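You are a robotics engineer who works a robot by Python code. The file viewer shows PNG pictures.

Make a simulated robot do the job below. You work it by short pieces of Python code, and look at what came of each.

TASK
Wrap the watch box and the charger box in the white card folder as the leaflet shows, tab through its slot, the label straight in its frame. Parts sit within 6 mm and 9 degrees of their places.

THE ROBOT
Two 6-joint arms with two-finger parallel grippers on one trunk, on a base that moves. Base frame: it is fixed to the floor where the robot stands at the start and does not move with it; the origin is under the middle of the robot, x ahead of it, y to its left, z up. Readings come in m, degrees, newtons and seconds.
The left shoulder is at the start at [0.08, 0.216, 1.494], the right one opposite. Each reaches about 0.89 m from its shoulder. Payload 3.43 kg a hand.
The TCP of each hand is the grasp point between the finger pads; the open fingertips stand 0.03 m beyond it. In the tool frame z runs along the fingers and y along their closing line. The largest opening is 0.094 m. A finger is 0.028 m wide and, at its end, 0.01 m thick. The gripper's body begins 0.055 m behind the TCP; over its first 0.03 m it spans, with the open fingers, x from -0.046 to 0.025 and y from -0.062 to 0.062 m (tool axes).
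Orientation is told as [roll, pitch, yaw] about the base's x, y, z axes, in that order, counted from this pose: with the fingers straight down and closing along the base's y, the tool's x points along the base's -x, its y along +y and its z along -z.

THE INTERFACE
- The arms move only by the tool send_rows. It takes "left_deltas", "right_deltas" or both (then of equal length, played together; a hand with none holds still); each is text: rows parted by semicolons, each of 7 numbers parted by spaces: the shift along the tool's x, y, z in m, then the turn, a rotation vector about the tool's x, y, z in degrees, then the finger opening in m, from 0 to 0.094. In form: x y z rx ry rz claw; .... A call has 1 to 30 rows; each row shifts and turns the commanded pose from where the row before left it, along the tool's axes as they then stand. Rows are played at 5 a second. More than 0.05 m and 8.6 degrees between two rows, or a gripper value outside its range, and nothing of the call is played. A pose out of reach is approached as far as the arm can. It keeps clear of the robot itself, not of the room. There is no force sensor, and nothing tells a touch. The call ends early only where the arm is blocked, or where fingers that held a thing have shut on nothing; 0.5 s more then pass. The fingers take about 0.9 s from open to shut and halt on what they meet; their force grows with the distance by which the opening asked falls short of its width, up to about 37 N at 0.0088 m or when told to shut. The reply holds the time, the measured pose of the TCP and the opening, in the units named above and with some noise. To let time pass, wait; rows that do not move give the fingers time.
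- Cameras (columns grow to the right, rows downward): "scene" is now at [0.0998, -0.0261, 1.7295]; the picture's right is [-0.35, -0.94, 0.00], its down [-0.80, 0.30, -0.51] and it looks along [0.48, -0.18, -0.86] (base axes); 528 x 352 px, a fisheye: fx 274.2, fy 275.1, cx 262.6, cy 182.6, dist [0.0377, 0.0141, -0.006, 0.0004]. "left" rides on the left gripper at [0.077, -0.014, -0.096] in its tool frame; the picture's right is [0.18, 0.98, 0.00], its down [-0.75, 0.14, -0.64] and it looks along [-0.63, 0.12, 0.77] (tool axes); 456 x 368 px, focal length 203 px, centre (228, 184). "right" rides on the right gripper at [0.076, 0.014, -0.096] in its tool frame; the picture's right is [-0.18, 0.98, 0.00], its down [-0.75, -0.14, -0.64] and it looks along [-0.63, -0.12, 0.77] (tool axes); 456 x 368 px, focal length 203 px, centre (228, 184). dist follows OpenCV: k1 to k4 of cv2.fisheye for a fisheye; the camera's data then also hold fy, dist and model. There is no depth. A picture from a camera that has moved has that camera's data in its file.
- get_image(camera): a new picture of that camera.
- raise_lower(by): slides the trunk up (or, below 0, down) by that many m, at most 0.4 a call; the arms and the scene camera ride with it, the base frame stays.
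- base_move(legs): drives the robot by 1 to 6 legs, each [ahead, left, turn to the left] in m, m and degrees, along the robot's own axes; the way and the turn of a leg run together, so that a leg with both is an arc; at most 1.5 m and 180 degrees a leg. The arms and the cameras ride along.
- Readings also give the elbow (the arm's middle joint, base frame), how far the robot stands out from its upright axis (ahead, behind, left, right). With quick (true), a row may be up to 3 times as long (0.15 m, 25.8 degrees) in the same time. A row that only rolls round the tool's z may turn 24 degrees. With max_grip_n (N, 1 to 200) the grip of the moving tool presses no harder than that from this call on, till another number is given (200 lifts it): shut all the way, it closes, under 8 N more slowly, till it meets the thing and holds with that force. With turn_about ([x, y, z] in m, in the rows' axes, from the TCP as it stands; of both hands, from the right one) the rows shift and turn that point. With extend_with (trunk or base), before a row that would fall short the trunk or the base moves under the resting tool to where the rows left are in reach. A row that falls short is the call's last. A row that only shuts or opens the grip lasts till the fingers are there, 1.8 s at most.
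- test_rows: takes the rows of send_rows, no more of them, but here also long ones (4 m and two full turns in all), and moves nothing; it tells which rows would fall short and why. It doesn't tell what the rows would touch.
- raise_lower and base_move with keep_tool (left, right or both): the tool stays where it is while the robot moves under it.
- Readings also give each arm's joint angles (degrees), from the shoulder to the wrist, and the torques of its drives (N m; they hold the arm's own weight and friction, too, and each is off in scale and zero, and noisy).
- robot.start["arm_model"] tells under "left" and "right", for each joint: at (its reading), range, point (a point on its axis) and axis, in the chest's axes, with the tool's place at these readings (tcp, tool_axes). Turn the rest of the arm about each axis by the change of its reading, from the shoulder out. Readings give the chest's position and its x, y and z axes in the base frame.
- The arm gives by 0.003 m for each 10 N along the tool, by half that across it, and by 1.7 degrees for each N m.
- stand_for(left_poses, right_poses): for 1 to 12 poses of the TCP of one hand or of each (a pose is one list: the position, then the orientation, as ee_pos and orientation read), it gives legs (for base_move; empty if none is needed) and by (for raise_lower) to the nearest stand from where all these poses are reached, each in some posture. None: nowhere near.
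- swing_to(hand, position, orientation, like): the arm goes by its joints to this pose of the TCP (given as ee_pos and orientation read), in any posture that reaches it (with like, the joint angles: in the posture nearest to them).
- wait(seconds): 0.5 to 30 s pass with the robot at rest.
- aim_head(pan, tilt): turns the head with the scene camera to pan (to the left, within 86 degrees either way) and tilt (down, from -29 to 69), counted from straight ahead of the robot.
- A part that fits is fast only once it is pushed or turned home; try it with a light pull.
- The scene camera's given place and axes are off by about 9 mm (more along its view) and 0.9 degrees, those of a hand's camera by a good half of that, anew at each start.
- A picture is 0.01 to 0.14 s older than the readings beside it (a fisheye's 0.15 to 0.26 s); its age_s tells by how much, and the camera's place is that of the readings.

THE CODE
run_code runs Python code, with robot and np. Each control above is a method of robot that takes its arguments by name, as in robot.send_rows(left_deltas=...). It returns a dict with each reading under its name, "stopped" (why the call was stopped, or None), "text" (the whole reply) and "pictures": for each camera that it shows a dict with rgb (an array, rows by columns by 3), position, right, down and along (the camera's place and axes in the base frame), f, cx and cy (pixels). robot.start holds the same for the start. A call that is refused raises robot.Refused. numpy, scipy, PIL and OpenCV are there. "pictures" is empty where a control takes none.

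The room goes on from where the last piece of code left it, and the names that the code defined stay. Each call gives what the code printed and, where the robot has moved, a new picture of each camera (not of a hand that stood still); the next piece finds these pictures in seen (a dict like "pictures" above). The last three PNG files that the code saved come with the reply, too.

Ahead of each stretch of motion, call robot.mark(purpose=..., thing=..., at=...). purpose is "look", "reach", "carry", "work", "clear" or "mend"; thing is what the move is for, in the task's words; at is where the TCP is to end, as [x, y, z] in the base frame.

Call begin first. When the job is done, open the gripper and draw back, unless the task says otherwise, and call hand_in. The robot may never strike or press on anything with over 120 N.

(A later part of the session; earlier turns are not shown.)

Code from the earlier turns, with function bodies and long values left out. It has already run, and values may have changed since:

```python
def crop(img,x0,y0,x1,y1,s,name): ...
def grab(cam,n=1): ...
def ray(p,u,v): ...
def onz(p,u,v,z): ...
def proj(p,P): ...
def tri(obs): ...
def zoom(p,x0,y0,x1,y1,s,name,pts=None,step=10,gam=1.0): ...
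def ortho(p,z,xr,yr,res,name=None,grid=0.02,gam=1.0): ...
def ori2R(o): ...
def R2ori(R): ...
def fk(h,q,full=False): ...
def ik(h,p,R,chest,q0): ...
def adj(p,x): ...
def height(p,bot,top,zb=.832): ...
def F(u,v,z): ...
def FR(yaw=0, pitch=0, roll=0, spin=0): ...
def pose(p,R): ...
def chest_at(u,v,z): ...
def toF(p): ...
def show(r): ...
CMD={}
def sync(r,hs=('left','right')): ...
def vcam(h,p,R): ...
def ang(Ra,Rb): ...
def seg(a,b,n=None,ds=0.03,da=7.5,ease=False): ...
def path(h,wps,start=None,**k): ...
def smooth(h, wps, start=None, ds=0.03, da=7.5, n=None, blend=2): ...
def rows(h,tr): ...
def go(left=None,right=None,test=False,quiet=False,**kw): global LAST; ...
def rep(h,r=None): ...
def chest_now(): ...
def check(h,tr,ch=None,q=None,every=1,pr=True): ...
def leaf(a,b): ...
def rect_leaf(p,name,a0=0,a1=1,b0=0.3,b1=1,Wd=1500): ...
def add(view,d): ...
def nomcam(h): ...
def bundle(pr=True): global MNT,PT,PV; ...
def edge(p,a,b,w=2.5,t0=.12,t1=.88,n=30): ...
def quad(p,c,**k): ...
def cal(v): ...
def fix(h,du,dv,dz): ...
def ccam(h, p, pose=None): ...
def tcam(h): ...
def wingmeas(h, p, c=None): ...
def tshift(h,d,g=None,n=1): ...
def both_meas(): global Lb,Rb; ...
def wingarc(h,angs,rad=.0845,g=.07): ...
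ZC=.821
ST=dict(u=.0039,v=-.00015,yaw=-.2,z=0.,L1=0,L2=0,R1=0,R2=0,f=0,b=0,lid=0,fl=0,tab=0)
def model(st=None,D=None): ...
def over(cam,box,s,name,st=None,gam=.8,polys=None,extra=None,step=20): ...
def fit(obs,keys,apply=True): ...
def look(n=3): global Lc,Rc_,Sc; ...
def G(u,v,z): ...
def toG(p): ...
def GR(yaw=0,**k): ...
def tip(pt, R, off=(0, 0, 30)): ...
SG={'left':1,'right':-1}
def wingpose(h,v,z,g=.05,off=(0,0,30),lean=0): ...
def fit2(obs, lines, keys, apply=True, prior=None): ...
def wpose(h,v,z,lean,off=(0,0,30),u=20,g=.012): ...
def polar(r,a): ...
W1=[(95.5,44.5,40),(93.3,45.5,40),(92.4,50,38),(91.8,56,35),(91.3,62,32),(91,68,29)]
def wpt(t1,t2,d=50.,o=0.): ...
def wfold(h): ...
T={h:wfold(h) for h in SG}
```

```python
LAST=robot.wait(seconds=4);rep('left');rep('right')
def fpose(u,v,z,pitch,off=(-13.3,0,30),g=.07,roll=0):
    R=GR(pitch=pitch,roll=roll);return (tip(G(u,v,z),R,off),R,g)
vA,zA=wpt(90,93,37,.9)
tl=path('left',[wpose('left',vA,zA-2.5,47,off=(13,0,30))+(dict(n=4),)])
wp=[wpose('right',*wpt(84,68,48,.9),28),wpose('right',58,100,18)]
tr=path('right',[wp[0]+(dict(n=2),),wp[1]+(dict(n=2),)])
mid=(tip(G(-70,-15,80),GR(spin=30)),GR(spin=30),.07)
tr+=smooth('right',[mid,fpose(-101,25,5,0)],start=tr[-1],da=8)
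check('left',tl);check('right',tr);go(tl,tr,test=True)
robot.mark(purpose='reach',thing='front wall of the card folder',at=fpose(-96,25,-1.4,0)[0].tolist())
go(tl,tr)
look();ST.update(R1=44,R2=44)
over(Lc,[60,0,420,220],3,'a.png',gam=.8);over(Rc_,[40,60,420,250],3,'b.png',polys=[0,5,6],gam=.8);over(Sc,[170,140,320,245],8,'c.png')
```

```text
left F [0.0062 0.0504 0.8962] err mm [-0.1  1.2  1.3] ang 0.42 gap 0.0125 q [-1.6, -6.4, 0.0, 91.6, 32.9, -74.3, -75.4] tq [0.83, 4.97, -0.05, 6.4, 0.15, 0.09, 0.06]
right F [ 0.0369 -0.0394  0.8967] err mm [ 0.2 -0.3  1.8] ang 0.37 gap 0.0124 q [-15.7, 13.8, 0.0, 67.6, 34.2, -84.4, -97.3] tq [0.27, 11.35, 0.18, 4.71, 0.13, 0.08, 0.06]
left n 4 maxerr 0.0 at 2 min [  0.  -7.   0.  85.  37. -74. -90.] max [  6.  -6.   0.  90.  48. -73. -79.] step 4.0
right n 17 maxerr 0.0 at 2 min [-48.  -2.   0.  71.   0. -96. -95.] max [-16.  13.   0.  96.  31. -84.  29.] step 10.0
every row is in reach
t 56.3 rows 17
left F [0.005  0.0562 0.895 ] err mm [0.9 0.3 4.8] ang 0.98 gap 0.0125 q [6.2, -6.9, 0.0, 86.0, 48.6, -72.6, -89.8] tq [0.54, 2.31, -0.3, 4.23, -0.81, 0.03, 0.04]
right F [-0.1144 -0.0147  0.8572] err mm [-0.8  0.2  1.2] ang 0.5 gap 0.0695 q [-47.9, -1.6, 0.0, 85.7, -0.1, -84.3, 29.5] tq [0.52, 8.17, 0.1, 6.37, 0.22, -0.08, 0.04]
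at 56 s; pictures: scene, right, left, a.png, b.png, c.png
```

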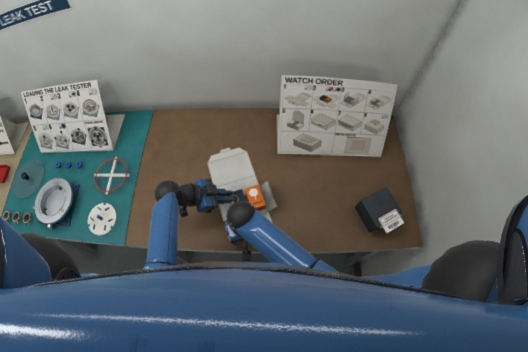

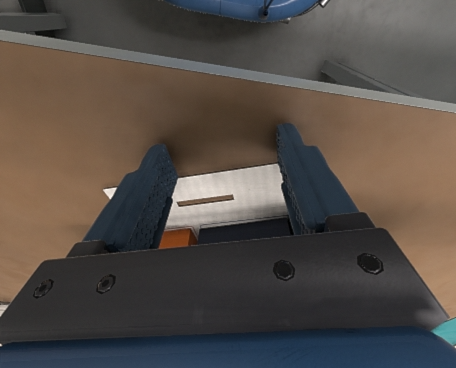

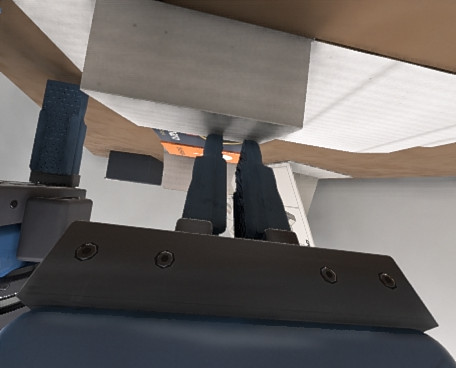

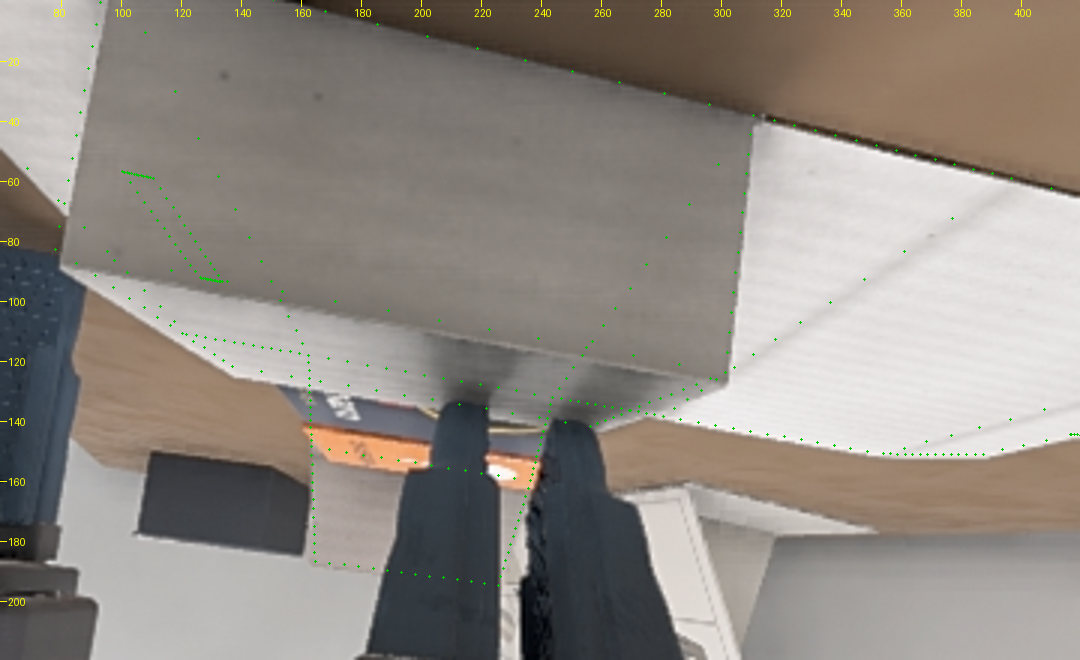

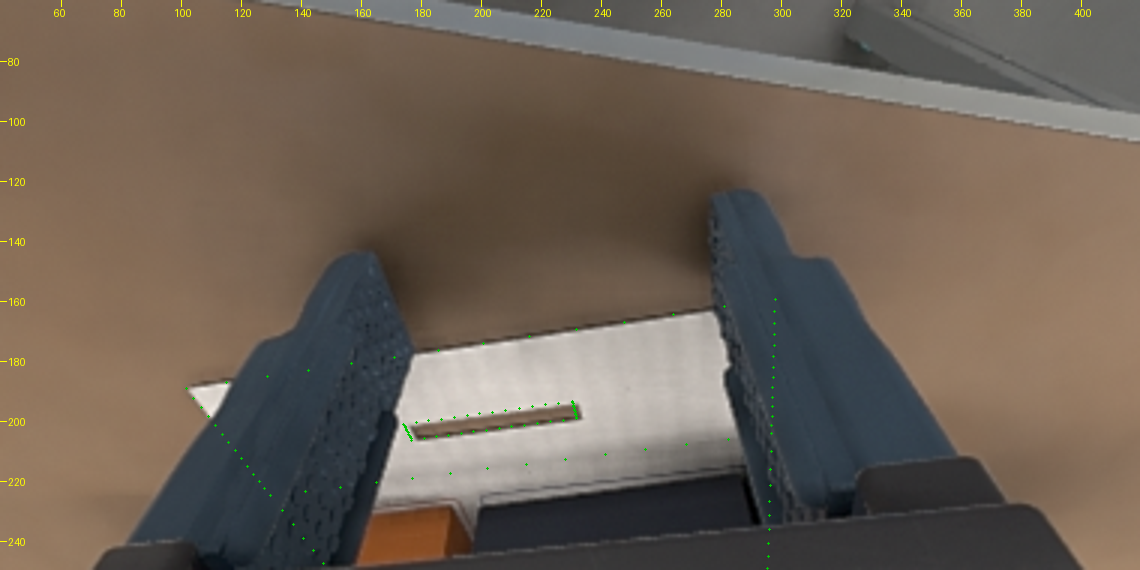

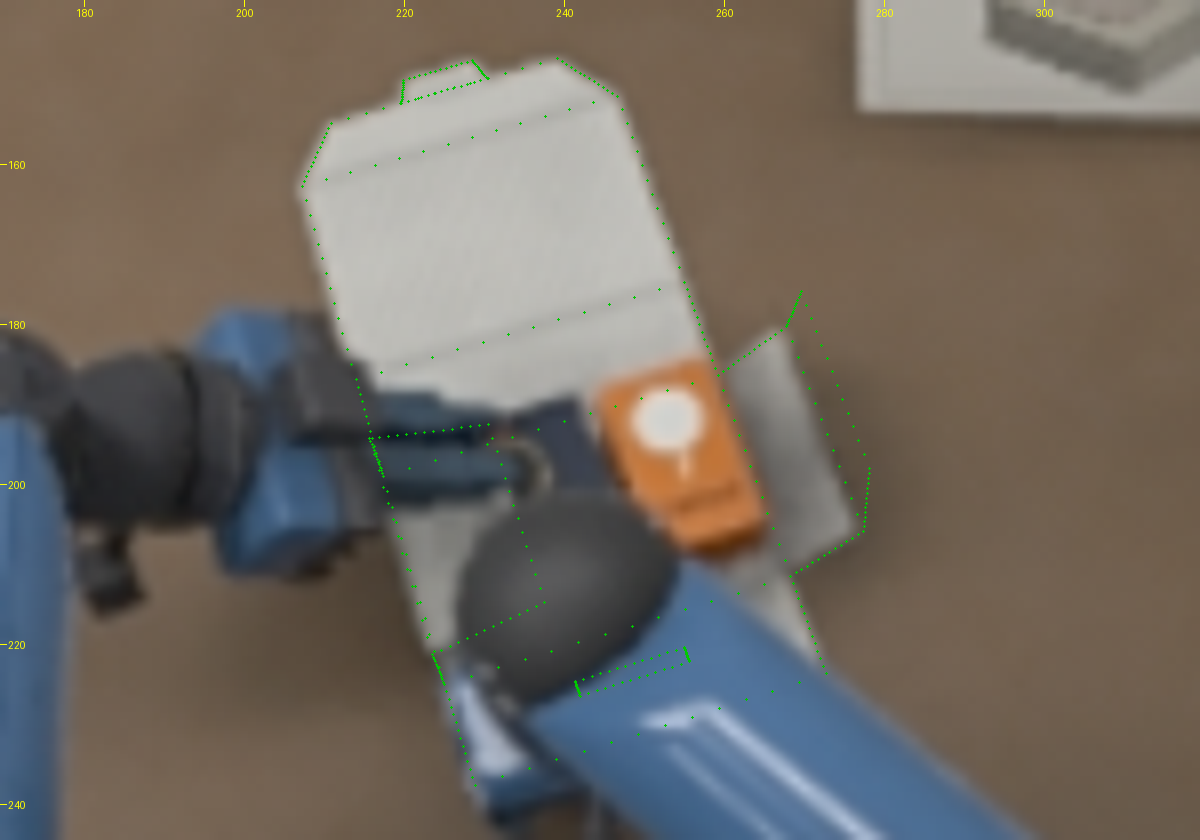

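```python
zoom(Sc,245,165,295,220,20,'a.png',gam=.8)
zoom(Lc,130,130,260,210,8,'b.png',gam=.8)
for t1,t2 in[(44,44),(50,50),(55,55),(58,58),(62,62)]:
    M=model(dict(R1=t1,R2=t2));print(t1,t2,proj(Sc,[M[k] for k in['wRc_n','wRc_f','wRe_n','wRe_f']]).round(1).tolist(),proj(Lc,M['wRe_n']).round(1))
l=edge(Rc_,(180,177),(275,163));t=tcam('right')
for x in(185,270):
    y=-(l[0]*x+l[2])/l[1];print(toG(onz(Rc_,x,y,ZC)),toG(onz(ccam('right',Rc_,CMD['right']),x,y,ZC)))
```

```text
44 44 [[277.5, 205.9], [267.8, 180.4], [278.2, 198.1], [269.7, 176.0]] [[164.5 186.6]]
50 50 [[276.6, 205.9], [267.0, 180.2], [274.2, 199.1], [265.8, 176.8]] [[162.4 188.1]]
55 55 [[275.8, 205.9], [266.2, 180.2], [270.8, 200.1], [262.5, 177.8]] [[160.6 187.9]]
58 58 [[275.3, 205.9], [265.6, 180.2], [268.8, 200.8], [260.6, 178.5]] [[159.6 187.1]]
62 62 [[274.6, 206.0], [264.9, 180.2], [266.2, 201.9], [258.1, 179.5]] [[158.3 185.2]]
[-95.3785  -6.6969   0.    ] [-96.0644  -7.4996   0.    ]
[-95.0241  57.9725   0.    ] [-96.1815  56.0627   0.    ]
at 56 s; pictures: a.png, b.png
```

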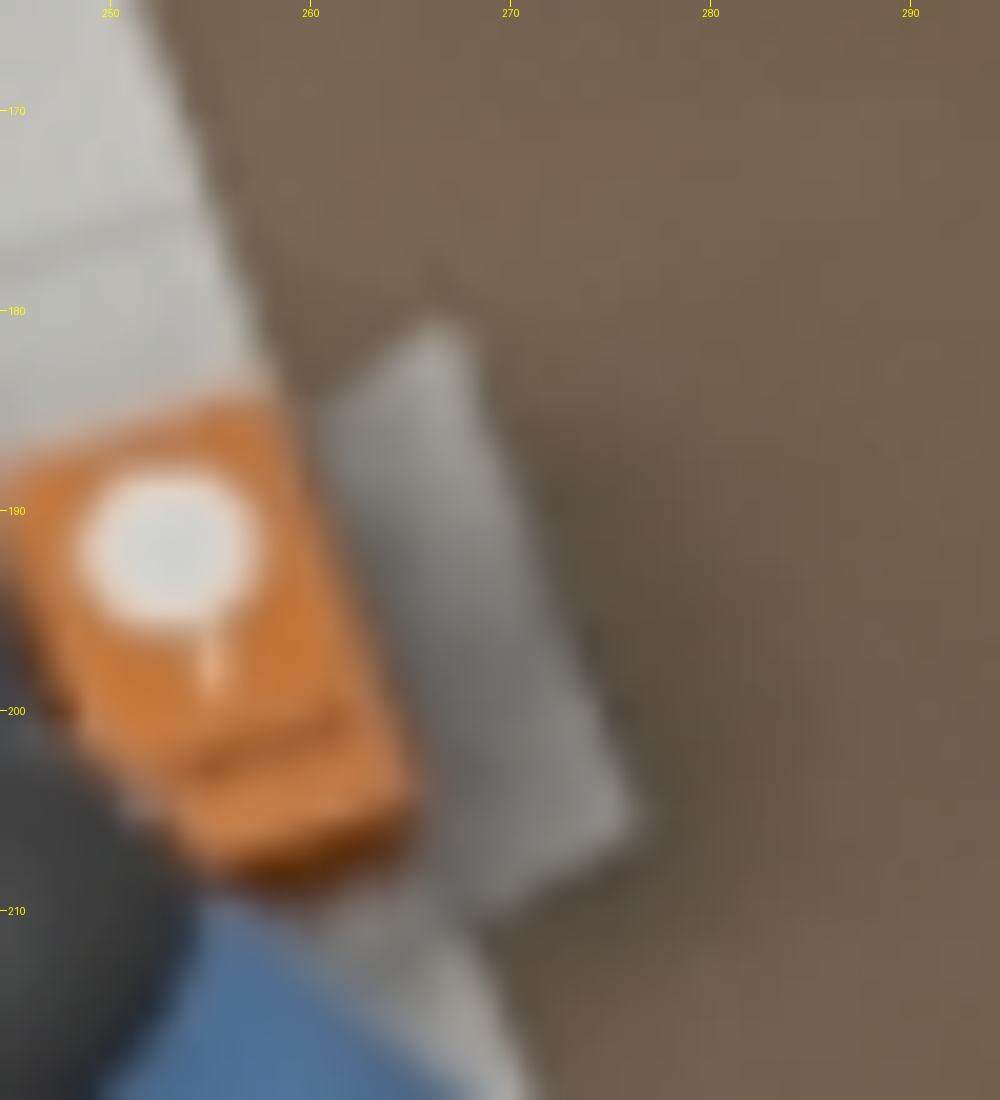

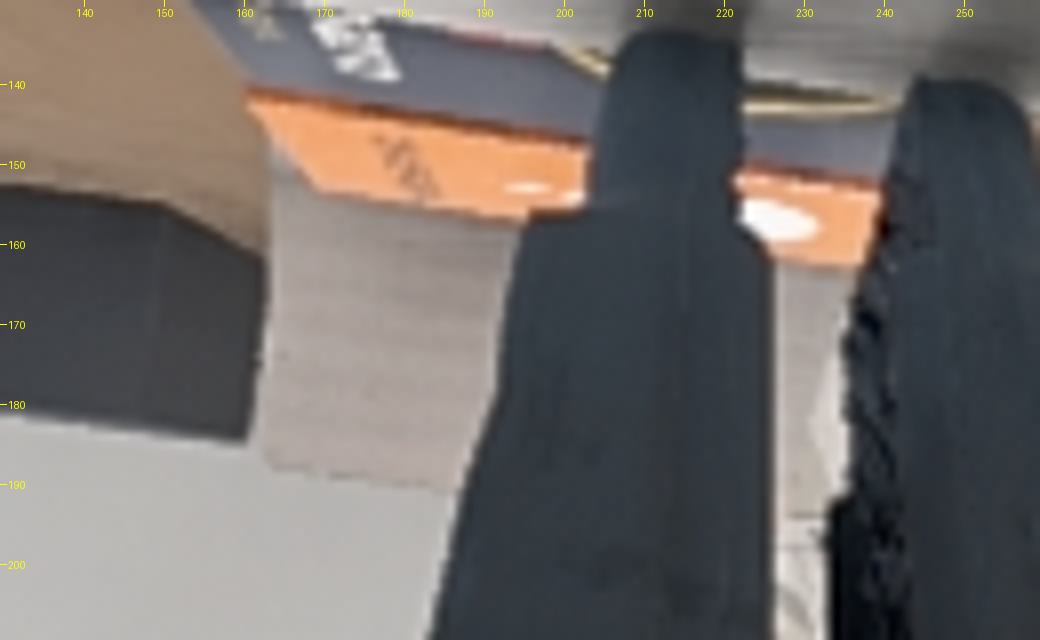

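```python
ST.update(R1=50,R2=49)
def farc(a,r,pitch=0,v=25,dz=-2.2,g=.07): return fpose(-49.7-r*np.cos(np.radians(a)),v,dz+r*np.sin(np.radians(a)),pitch,g=g)
robot.mark(purpose='work',thing='front wall of the card folder',at=farc(88,45)[0].tolist())
tr=[fpose(-99,25,-1.5,0),fpose(-97,25,-3,0),fpose(-94.5,25,-3,0),fpose(-93,25,-2.8,0)]+[farc(a,43.3) for a in(3,9,17,25)]
go(None,tr);rep('left')
look();ST.update(f=25)
over(Lc,[0,0,300,220],4,'a.png',polys=[5],gam=.8);over(Rc_,[80,100,380,250],4,'b.png',polys=[0,5,6],gam=.8)
```

```text
t 58.3 rows 8
right F [-0.1042 -0.0103  0.8679] err mm [-2.   0.7  0.8] ang 0.42 gap 0.0695 q [-46.8, -0.3, 0.0, 86.3, 0.0, -86.1, 28.2] tq [0.66, 9.09, 0.07, 6.21, 0.1, -0.17, 0.05]
left F [0.0052 0.0563 0.895 ] err mm [1.1 0.4 4.8] ang 0.98 gap 0.0121 q [6.2, -6.9, 0.0, 86.0, 48.6, -72.6, -89.8] tq [0.46, 2.58, -0.27, 3.81, -0.79, 0.07, 0.02]
at 58 s; pictures: scene, right, a.png, b.png
```

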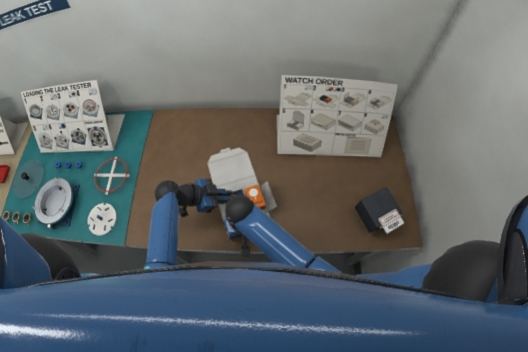

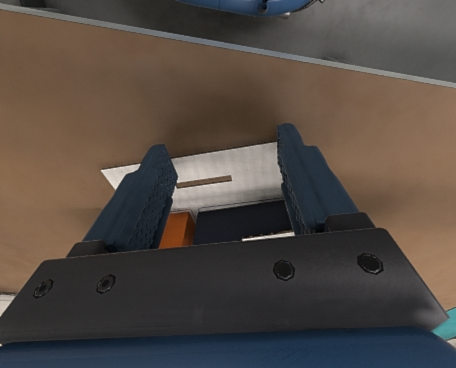

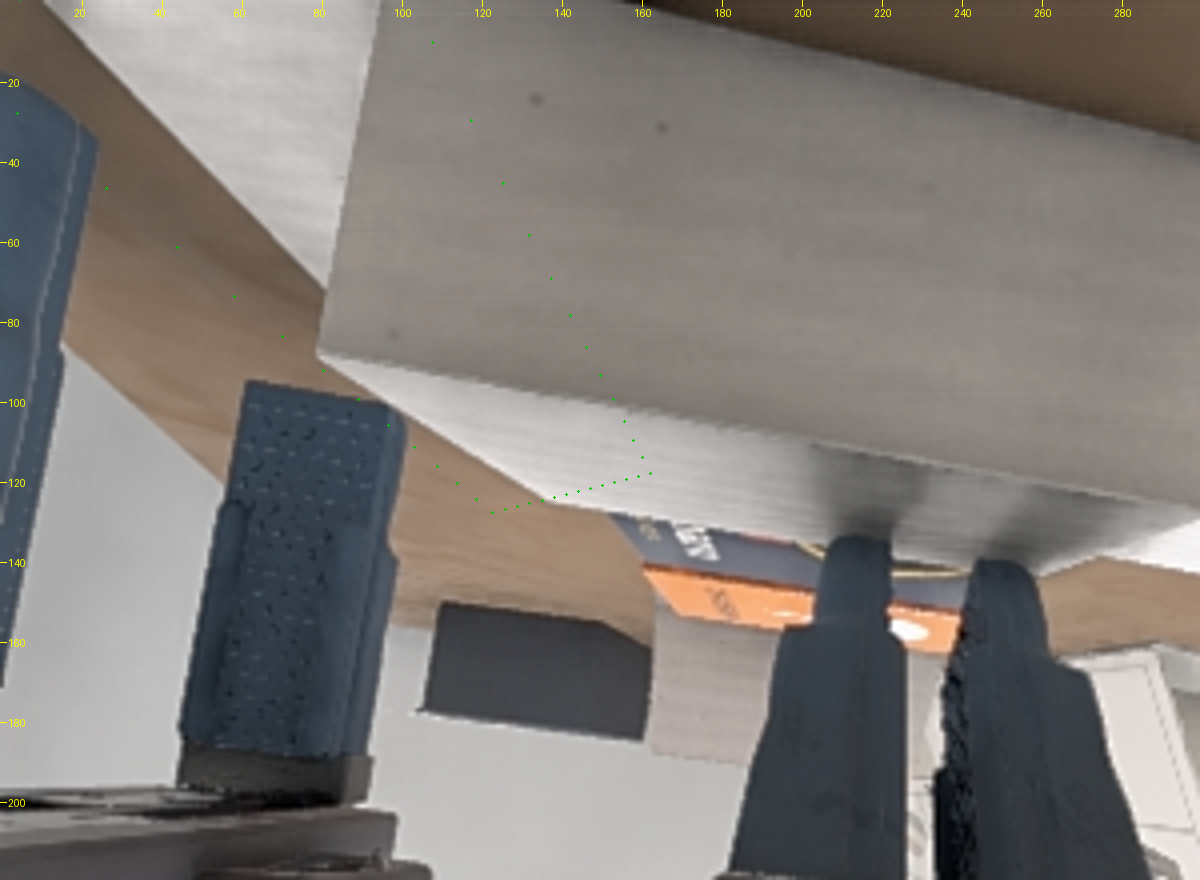

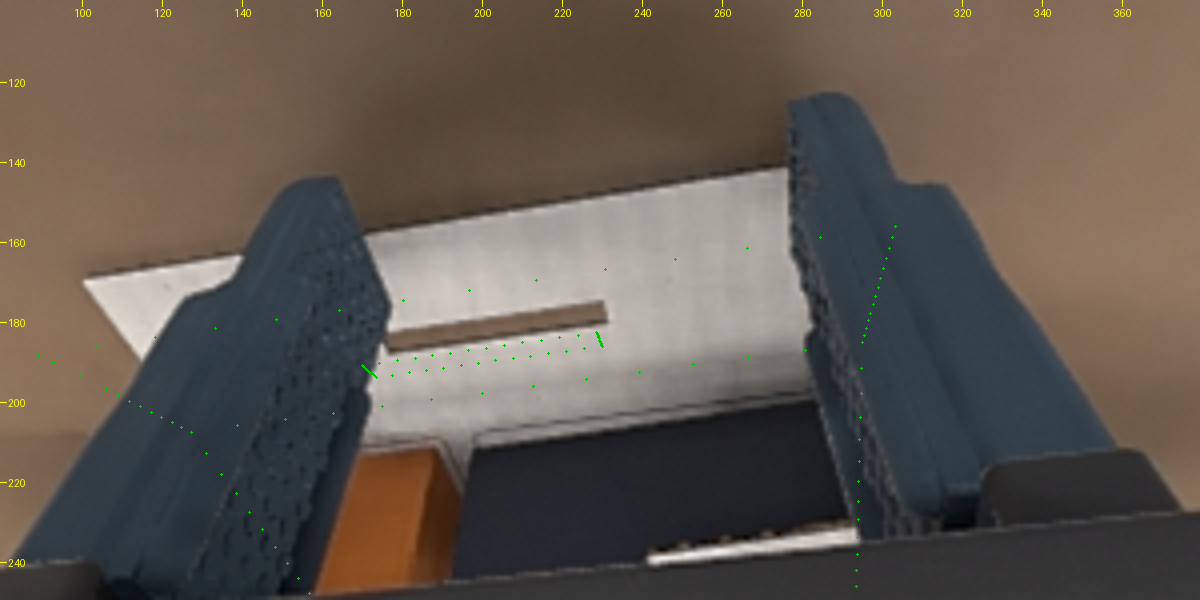

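```python
ST.update(f=0)
def fedge(a,b):
    l=edge(Rc_,a,b);o=[]
    for x in(a[0],b[0]):
        y=-(l[0]*x+l[2])/l[1];o.append((round(y,1),toG(onz(Rc_,x,y,ZC)).round(1),toG(onz(ccam('right',Rc_,CMD['right']),x,y,ZC)).round(1)))
    print(o)
fedge((175,157.5),(272,141.7))
robot.mark(purpose='mend',thing='front wall of the card folder',at=farc(88,45)[0].tolist())
tr=[fpose(-98,25,8,0),fpose(-100,25,0,0),fpose(-97,25,-2.8,0),fpose(-93.5,25,-2.8,0),fpose(-90,25,-2.8,0)]
go(None,tr);rep('left')
look()
over(Lc,[0,0,300,220],4,'a.png',polys=[5],gam=.8);over(Rc_,[80,100,380,250],4,'b.png',polys=[0,5,6],gam=.8)
```

```text
[(np.float64(157.6), array([-94.4, -13.3,   0. ]), array([-95.2, -13.8,   0. ])), (np.float64(142.0), array([-94.2,  60.6,   0. ]), array([-95.3,  59.7,   0. ]))]
t 59.5 rows 5
right F [-0.1094 -0.0121  0.851 ] err mm [-6.2 -0.7  2.8] ang 0.51 gap 0.0695 q [-47.0, 0.0, 0.0, 82.7, 0.4, -83.4, 28.1] tq [2.88, 14.27, -0.01, 7.19, -1.03, 1.74, 0.23]
left F [0.0031 0.0568 0.8942] err mm [-1.   0.9  4. ] ang 0.9 gap 0.0121 q [6.2, -6.9, 0.0, 85.9, 48.6, -72.5, -89.8] tq [0.52, 3.09, -0.26, 4.58, -0.51, 0.01, 0.03]
at 59 s; pictures: scene, right, a.png, b.png
```

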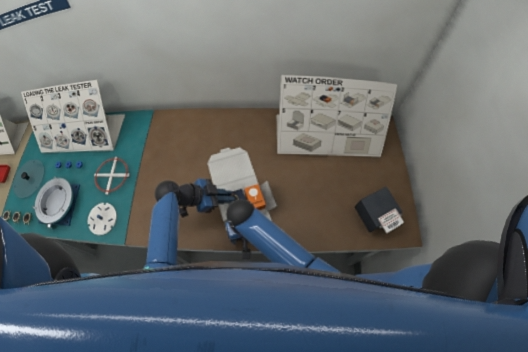

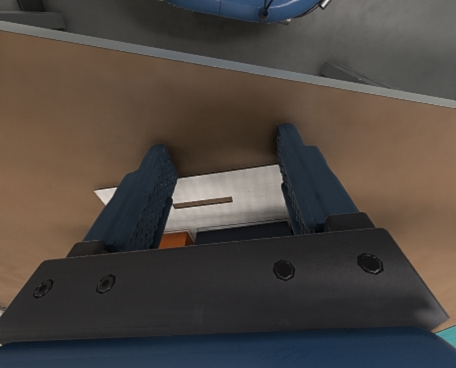

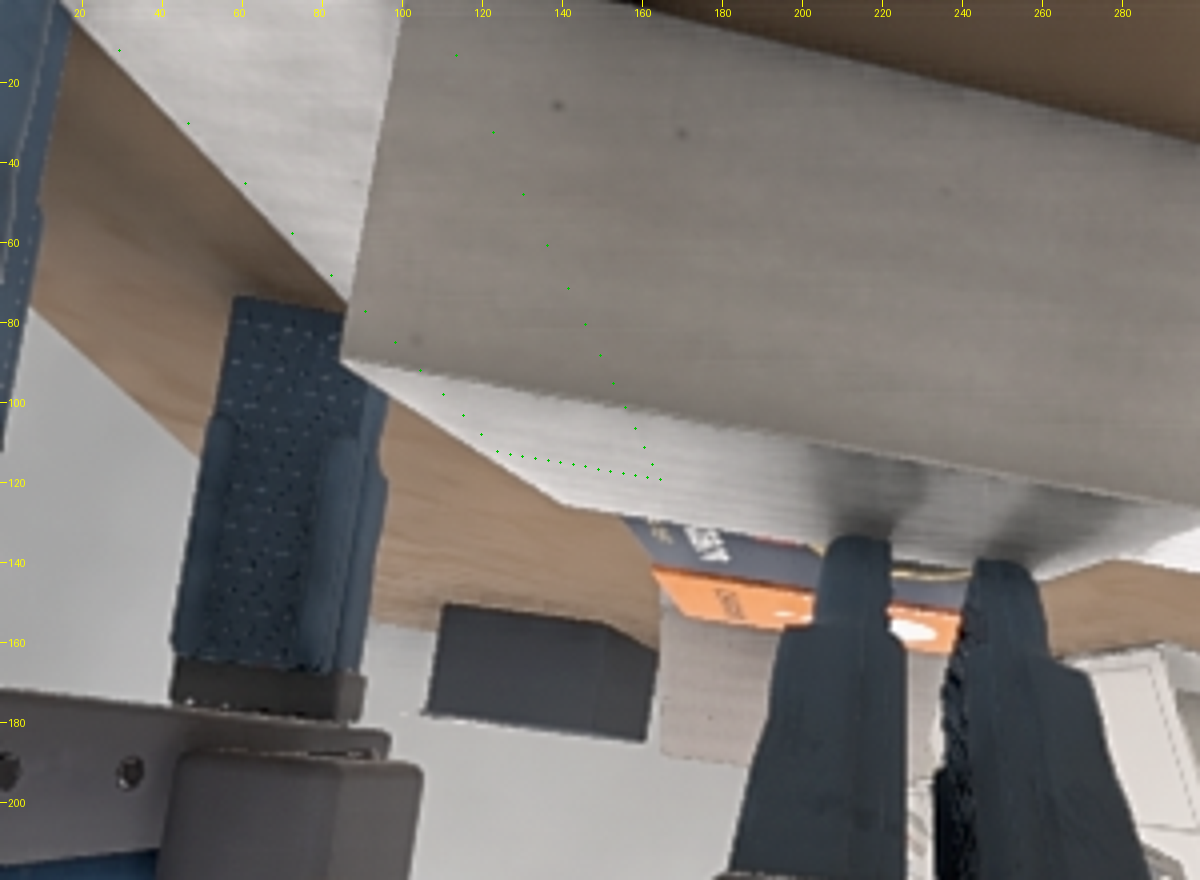

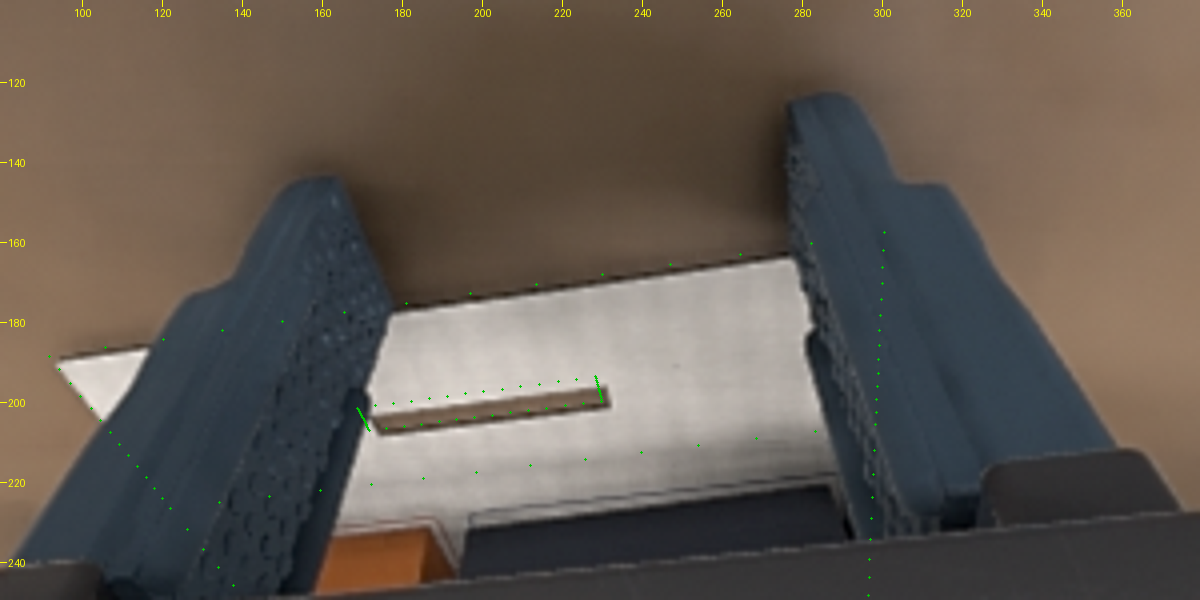

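```python
Lprev=Lc
tl=[wpose('left',vA,zA-4.5,47,off=(13,0,30))]
tr=[farc(a,40.5,dz=-2.8) for a in(1,5,11,18,25)]
go(tl,tr)
look();ST.update(f=22)
over(Lc,[0,0,300,220],4,'a.png',polys=[5],gam=.8);over(Rc_,[80,100,380,250],4,'b.png',polys=[0,5,6],gam=.8)
```

```text
t 60.9 rows 5
left F [0.0063 0.0559 0.8949] err mm [2.2 0.  6.7] ang 0.94 gap 0.0121 q [6.2, -6.9, 0.0, 85.7, 48.9, -72.5, -90.1] tq [0.57, 1.11, -0.25, 2.48, -1.47, 0.02, -0.01]
right F [-0.1009 -0.0091  0.8657] err mm [-1.1  1.1  0.4] ang 0.5 gap 0.0695 q [-46.7, 0.2, 0.0, 85.5, 0.0, -85.8, 28.1] tq [0.05, 9.13, 0.19, 6.66, 0.07, -0.07, 0.14]
at 61 s; pictures: scene, right, a.png, b.png
```

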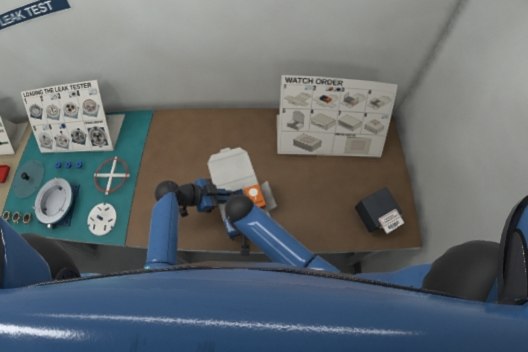

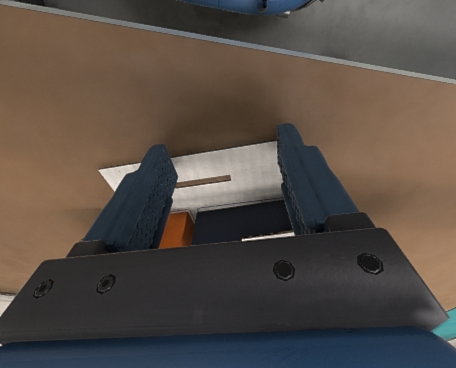

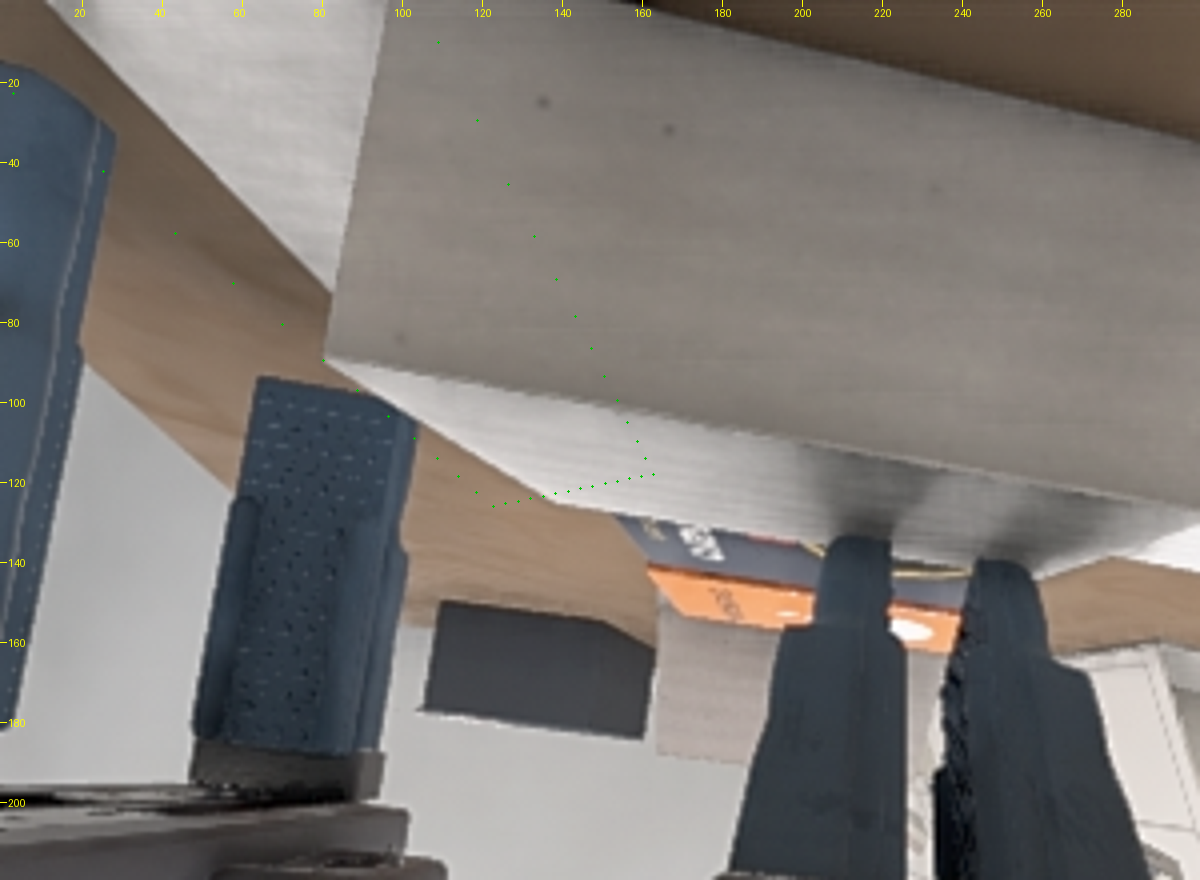

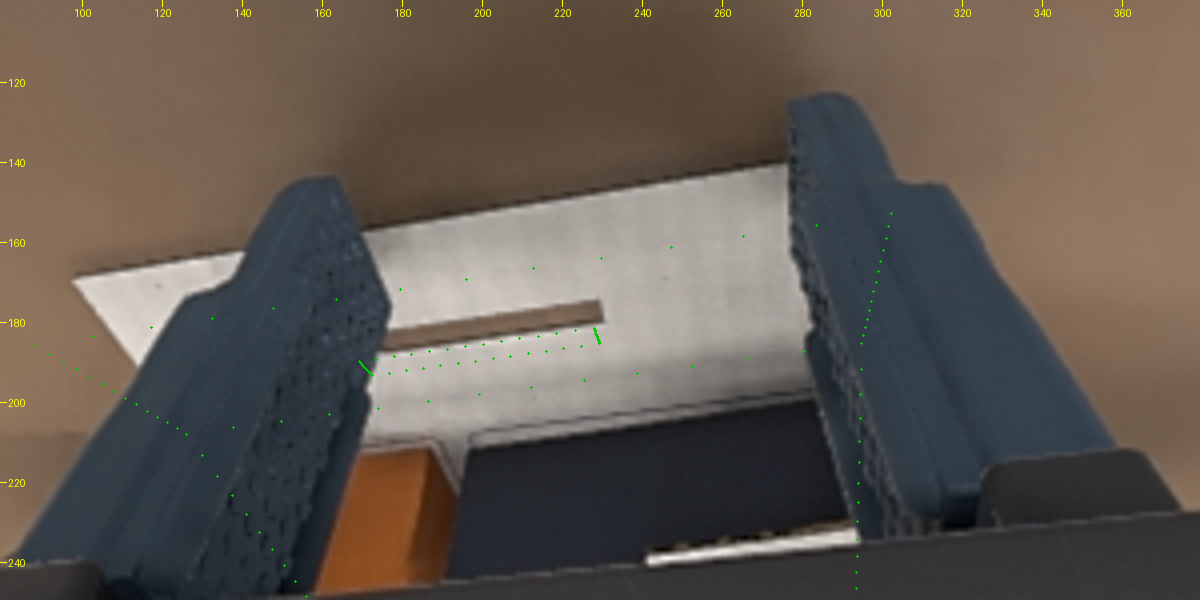

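```python
ST.update(f=0)
fedge((175,156.5),(272,140.5))
fit([(Rc_,{'fwR':(97.3,169.5),'slot1L':(229.3,174),'slot0L':(230.5,179.7)})],['u','v'],False)
def ppose(u,v,z,yaw=40,g=.024):
    R=GR(yaw=yaw);return (tip(G(u,v,z),R,(-13.3,g*500,30)),R,g)
robot.mark(purpose='mend',thing='front wall of the card folder',at=ppose(-95,-62,-2)[0].tolist())
tr=smooth('right',[ppose(-100,-62,6),ppose(-99,-62,0)],n=8)+[ppose(-97,-62,-2.6),ppose(-94,-62,-2.6),ppose(-91.3,-62,-2.6)]
tl=[wpose('left',vA,zA-6,47,off=(13,0,30))]
go(tl,tr)
look()
over(Lc,[0,0,300,220],4,'a.png',polys=[5],gam=.8);over(Rc_,[140,100,400,250],5,'b.png',polys=[0,5,6],gam=.8)
```

```text
[(np.float64(156.8), array([-95.1, -12.2,   0. ]), array([-94.4, -12.8,   0. ])), (np.float64(141.1), array([-94.9,  60.9,   0. ]), array([-94.6,  59.5,   0. ]))]
{'u': 0.0028, 'v': -0.0007} res [ 1.  -0.4 -0.7 -0.4 -0.4  0.2]
t 63.2 rows 11
left F [0.006  0.0553 0.8947] err mm [ 1.9 -0.6  8. ] ang 1.1 gap 0.0121 q [6.3, -6.9, 0.0, 85.6, 49.0, -72.4, -90.3] tq [0.7, 0.32, -0.31, 1.93, -1.75, -0.01, 0.03]
right F [-0.0633 -0.1087  0.8503] err mm [-3.2 -1.3  1.9] ang 0.3 gap 0.0239 q [-29.4, -4.1, 0.0, 87.1, 0.1, -83.5, -29.4] tq [0.15, 11.33, 0.0, 6.39, 0.19, 1.25, 0.08]
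at 63 s; pictures: scene, right, a.png, b.png
```

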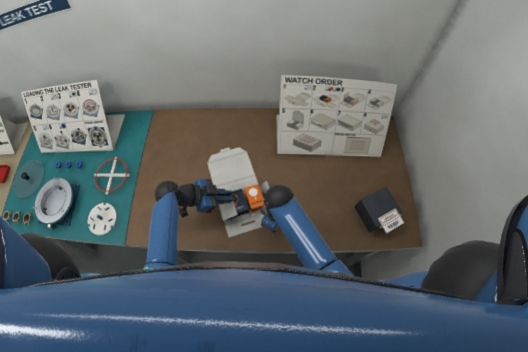

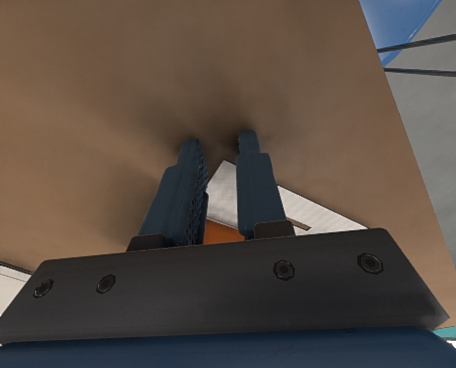

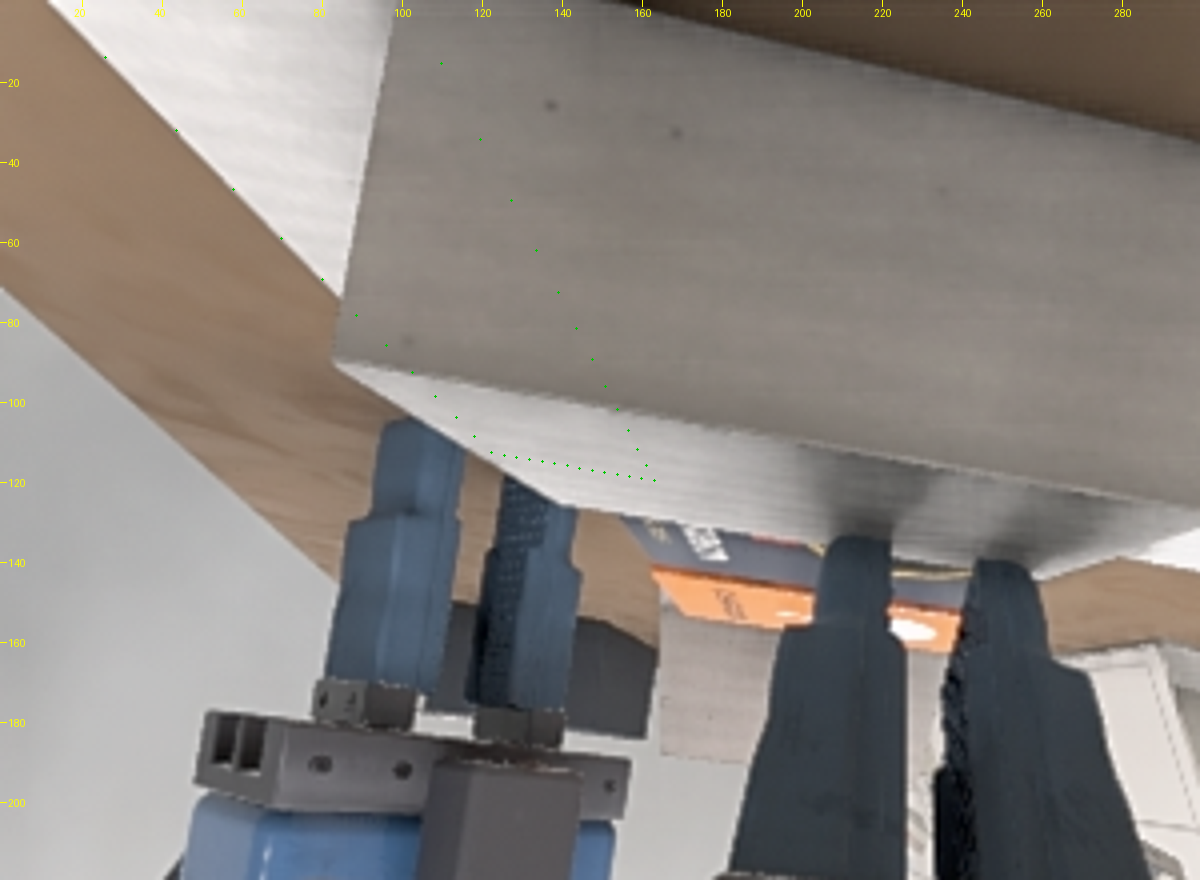

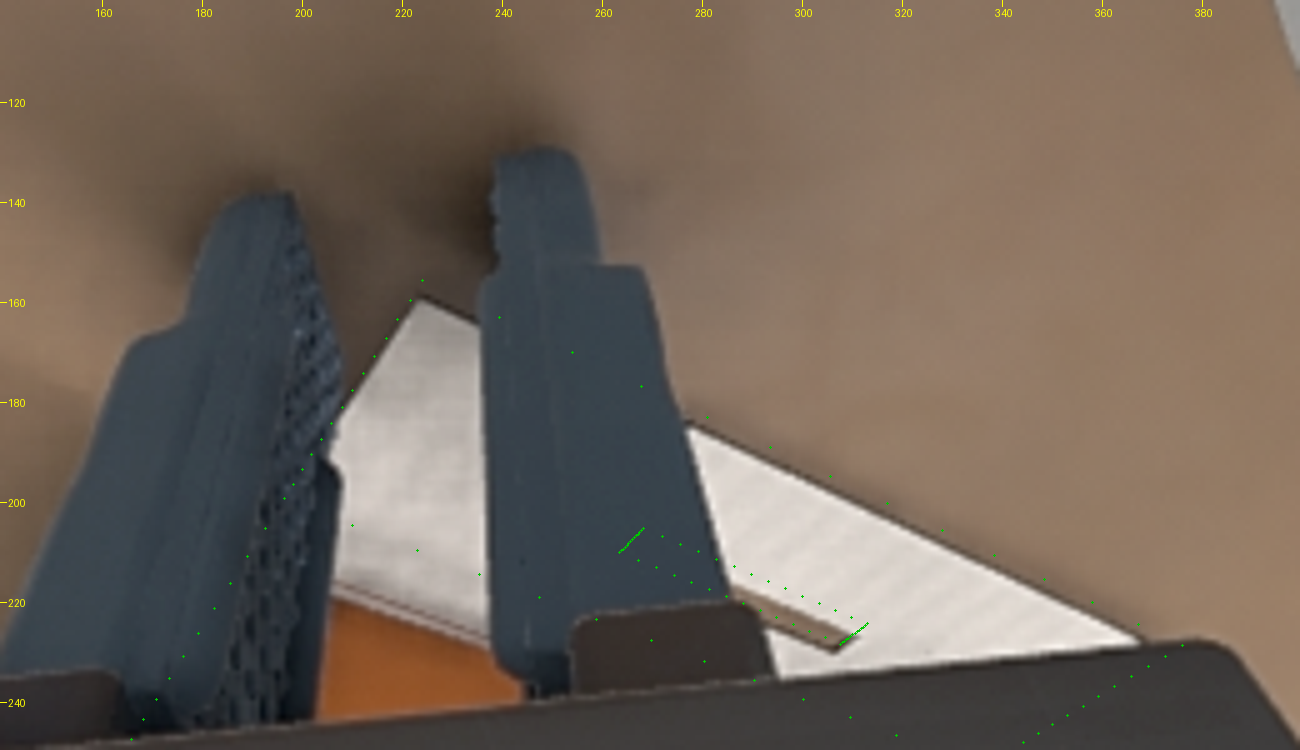

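```python
def parc(a,r,dz=-2.6): return ppose(-49.7-r*np.cos(np.radians(a)),-62,dz+(r+2)*np.sin(np.radians(a)))
robot.mark(purpose='work',thing='front wall of the card folder',at=parc(60,41)[0].tolist())
go(None,[parc(a,40.6) for a in(4,13,23,32)])
look();ST.update(f=28)
over(Lc,[0,0,300,220],4,'a.png',polys=[5],gam=.8);over(Rc_,[140,100,400,250],5,'b.png',polys=[0,5,6],gam=.8)
```

```text
t 64.4 rows 4
right F [-0.0574 -0.1058  0.8707] err mm [-4.  -0.8 -0.3] ang 0.65 gap 0.0247 q [-29.0, -3.6, 0.0, 90.4, 0.1, -87.6, -29.9] tq [0.49, 12.99, 0.14, 7.56, 0.25, 1.35, 0.14]
at 64 s; pictures: scene, right, a.png, b.png
```

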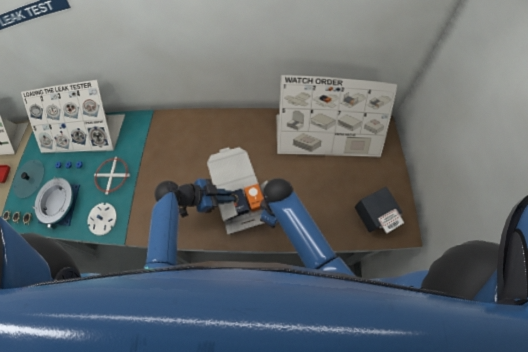

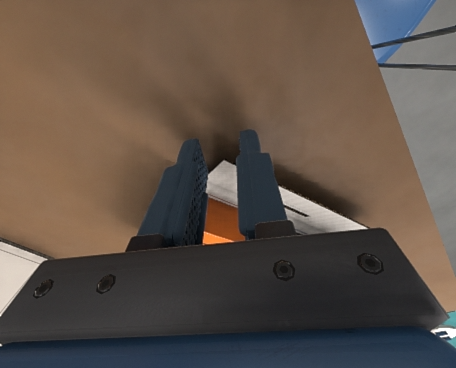

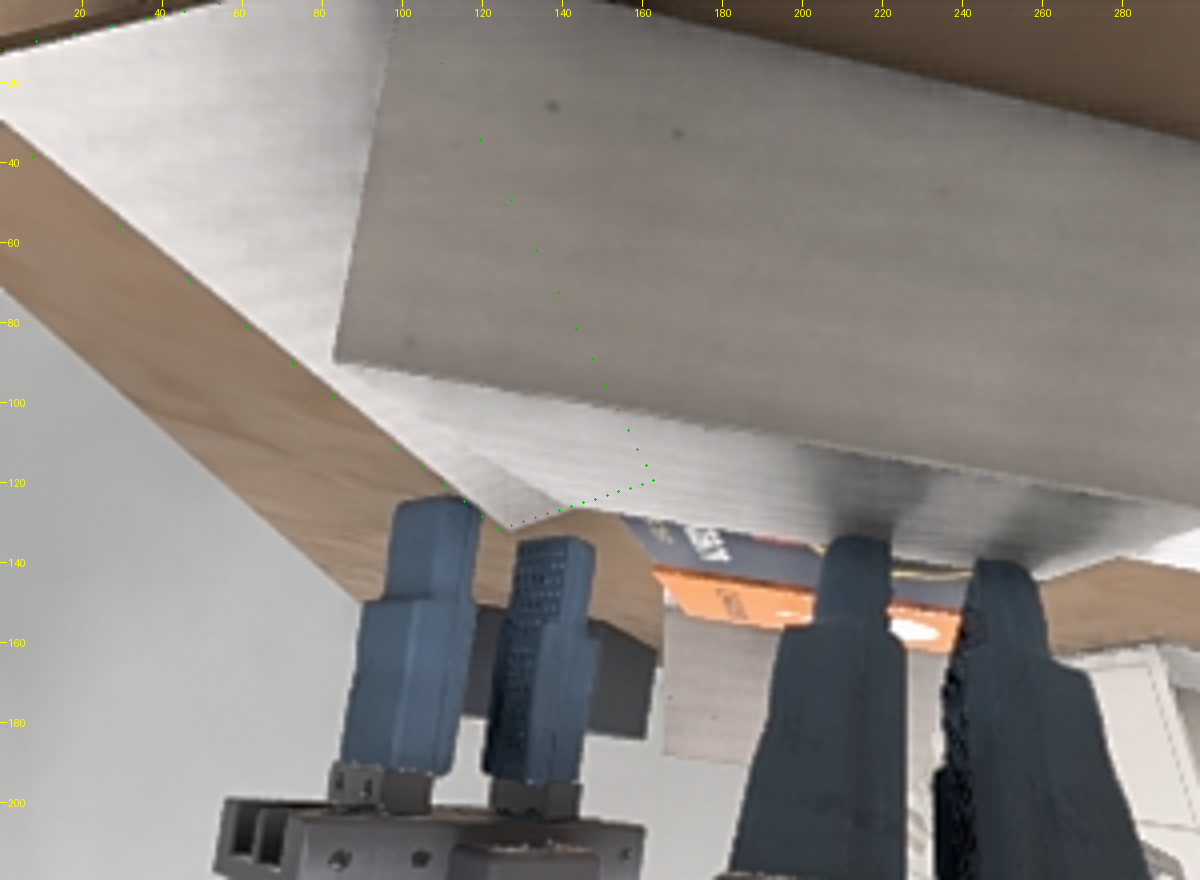

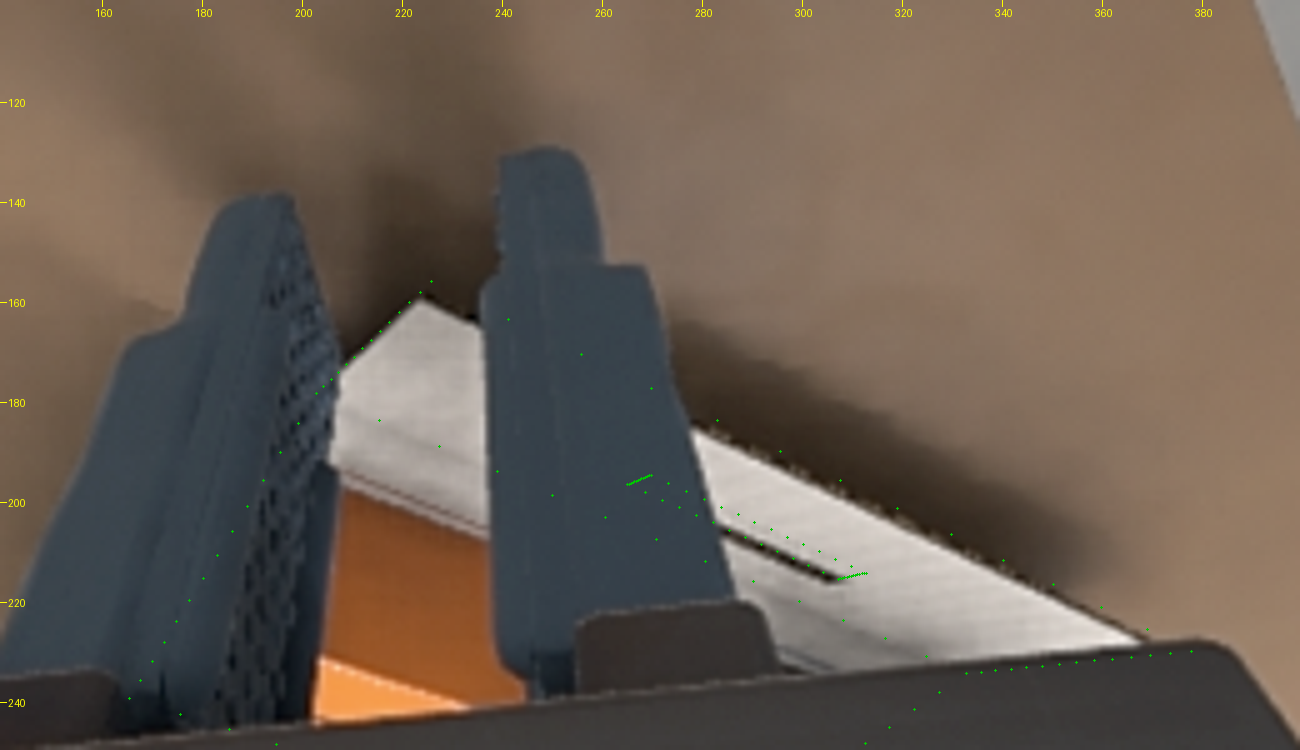

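```python
def parc2(a,rz,yaw): return ppose(-49.7-40.6*np.cos(np.radians(a)),-62,-2.6+rz*np.sin(np.radians(a)),yaw=yaw)
go(None,[parc2(*x) for x in[(39,43,38),(49,43.5,33),(59,44,28),(69,44.3,23),(77,44.5,18),(82,44.5,15)]])
look();ST.update(f=80)
over(Lc,[0,0,300,220],4,'a.png',polys=[5],gam=.8);over(Rc_,[140,60,456,250],4,'b.png',polys=[0,5,6],gam=.8);over(Sc,[170,140,320,245],8,'c.png')
```

```text
t 66.0 rows 6
right F [-0.0353 -0.096   0.8927] err mm [-1.4 -0.5  0.2] ang 0.42 gap 0.0242 q [-28.9, -0.6, 0.0, 91.2, 0.1, -90.8, -4.6] tq [0.0, 10.04, 0.08, 6.88, 0.03, 0.17, 0.15]
at 66 s; pictures: scene, right, a.png, b.png, c.png
```

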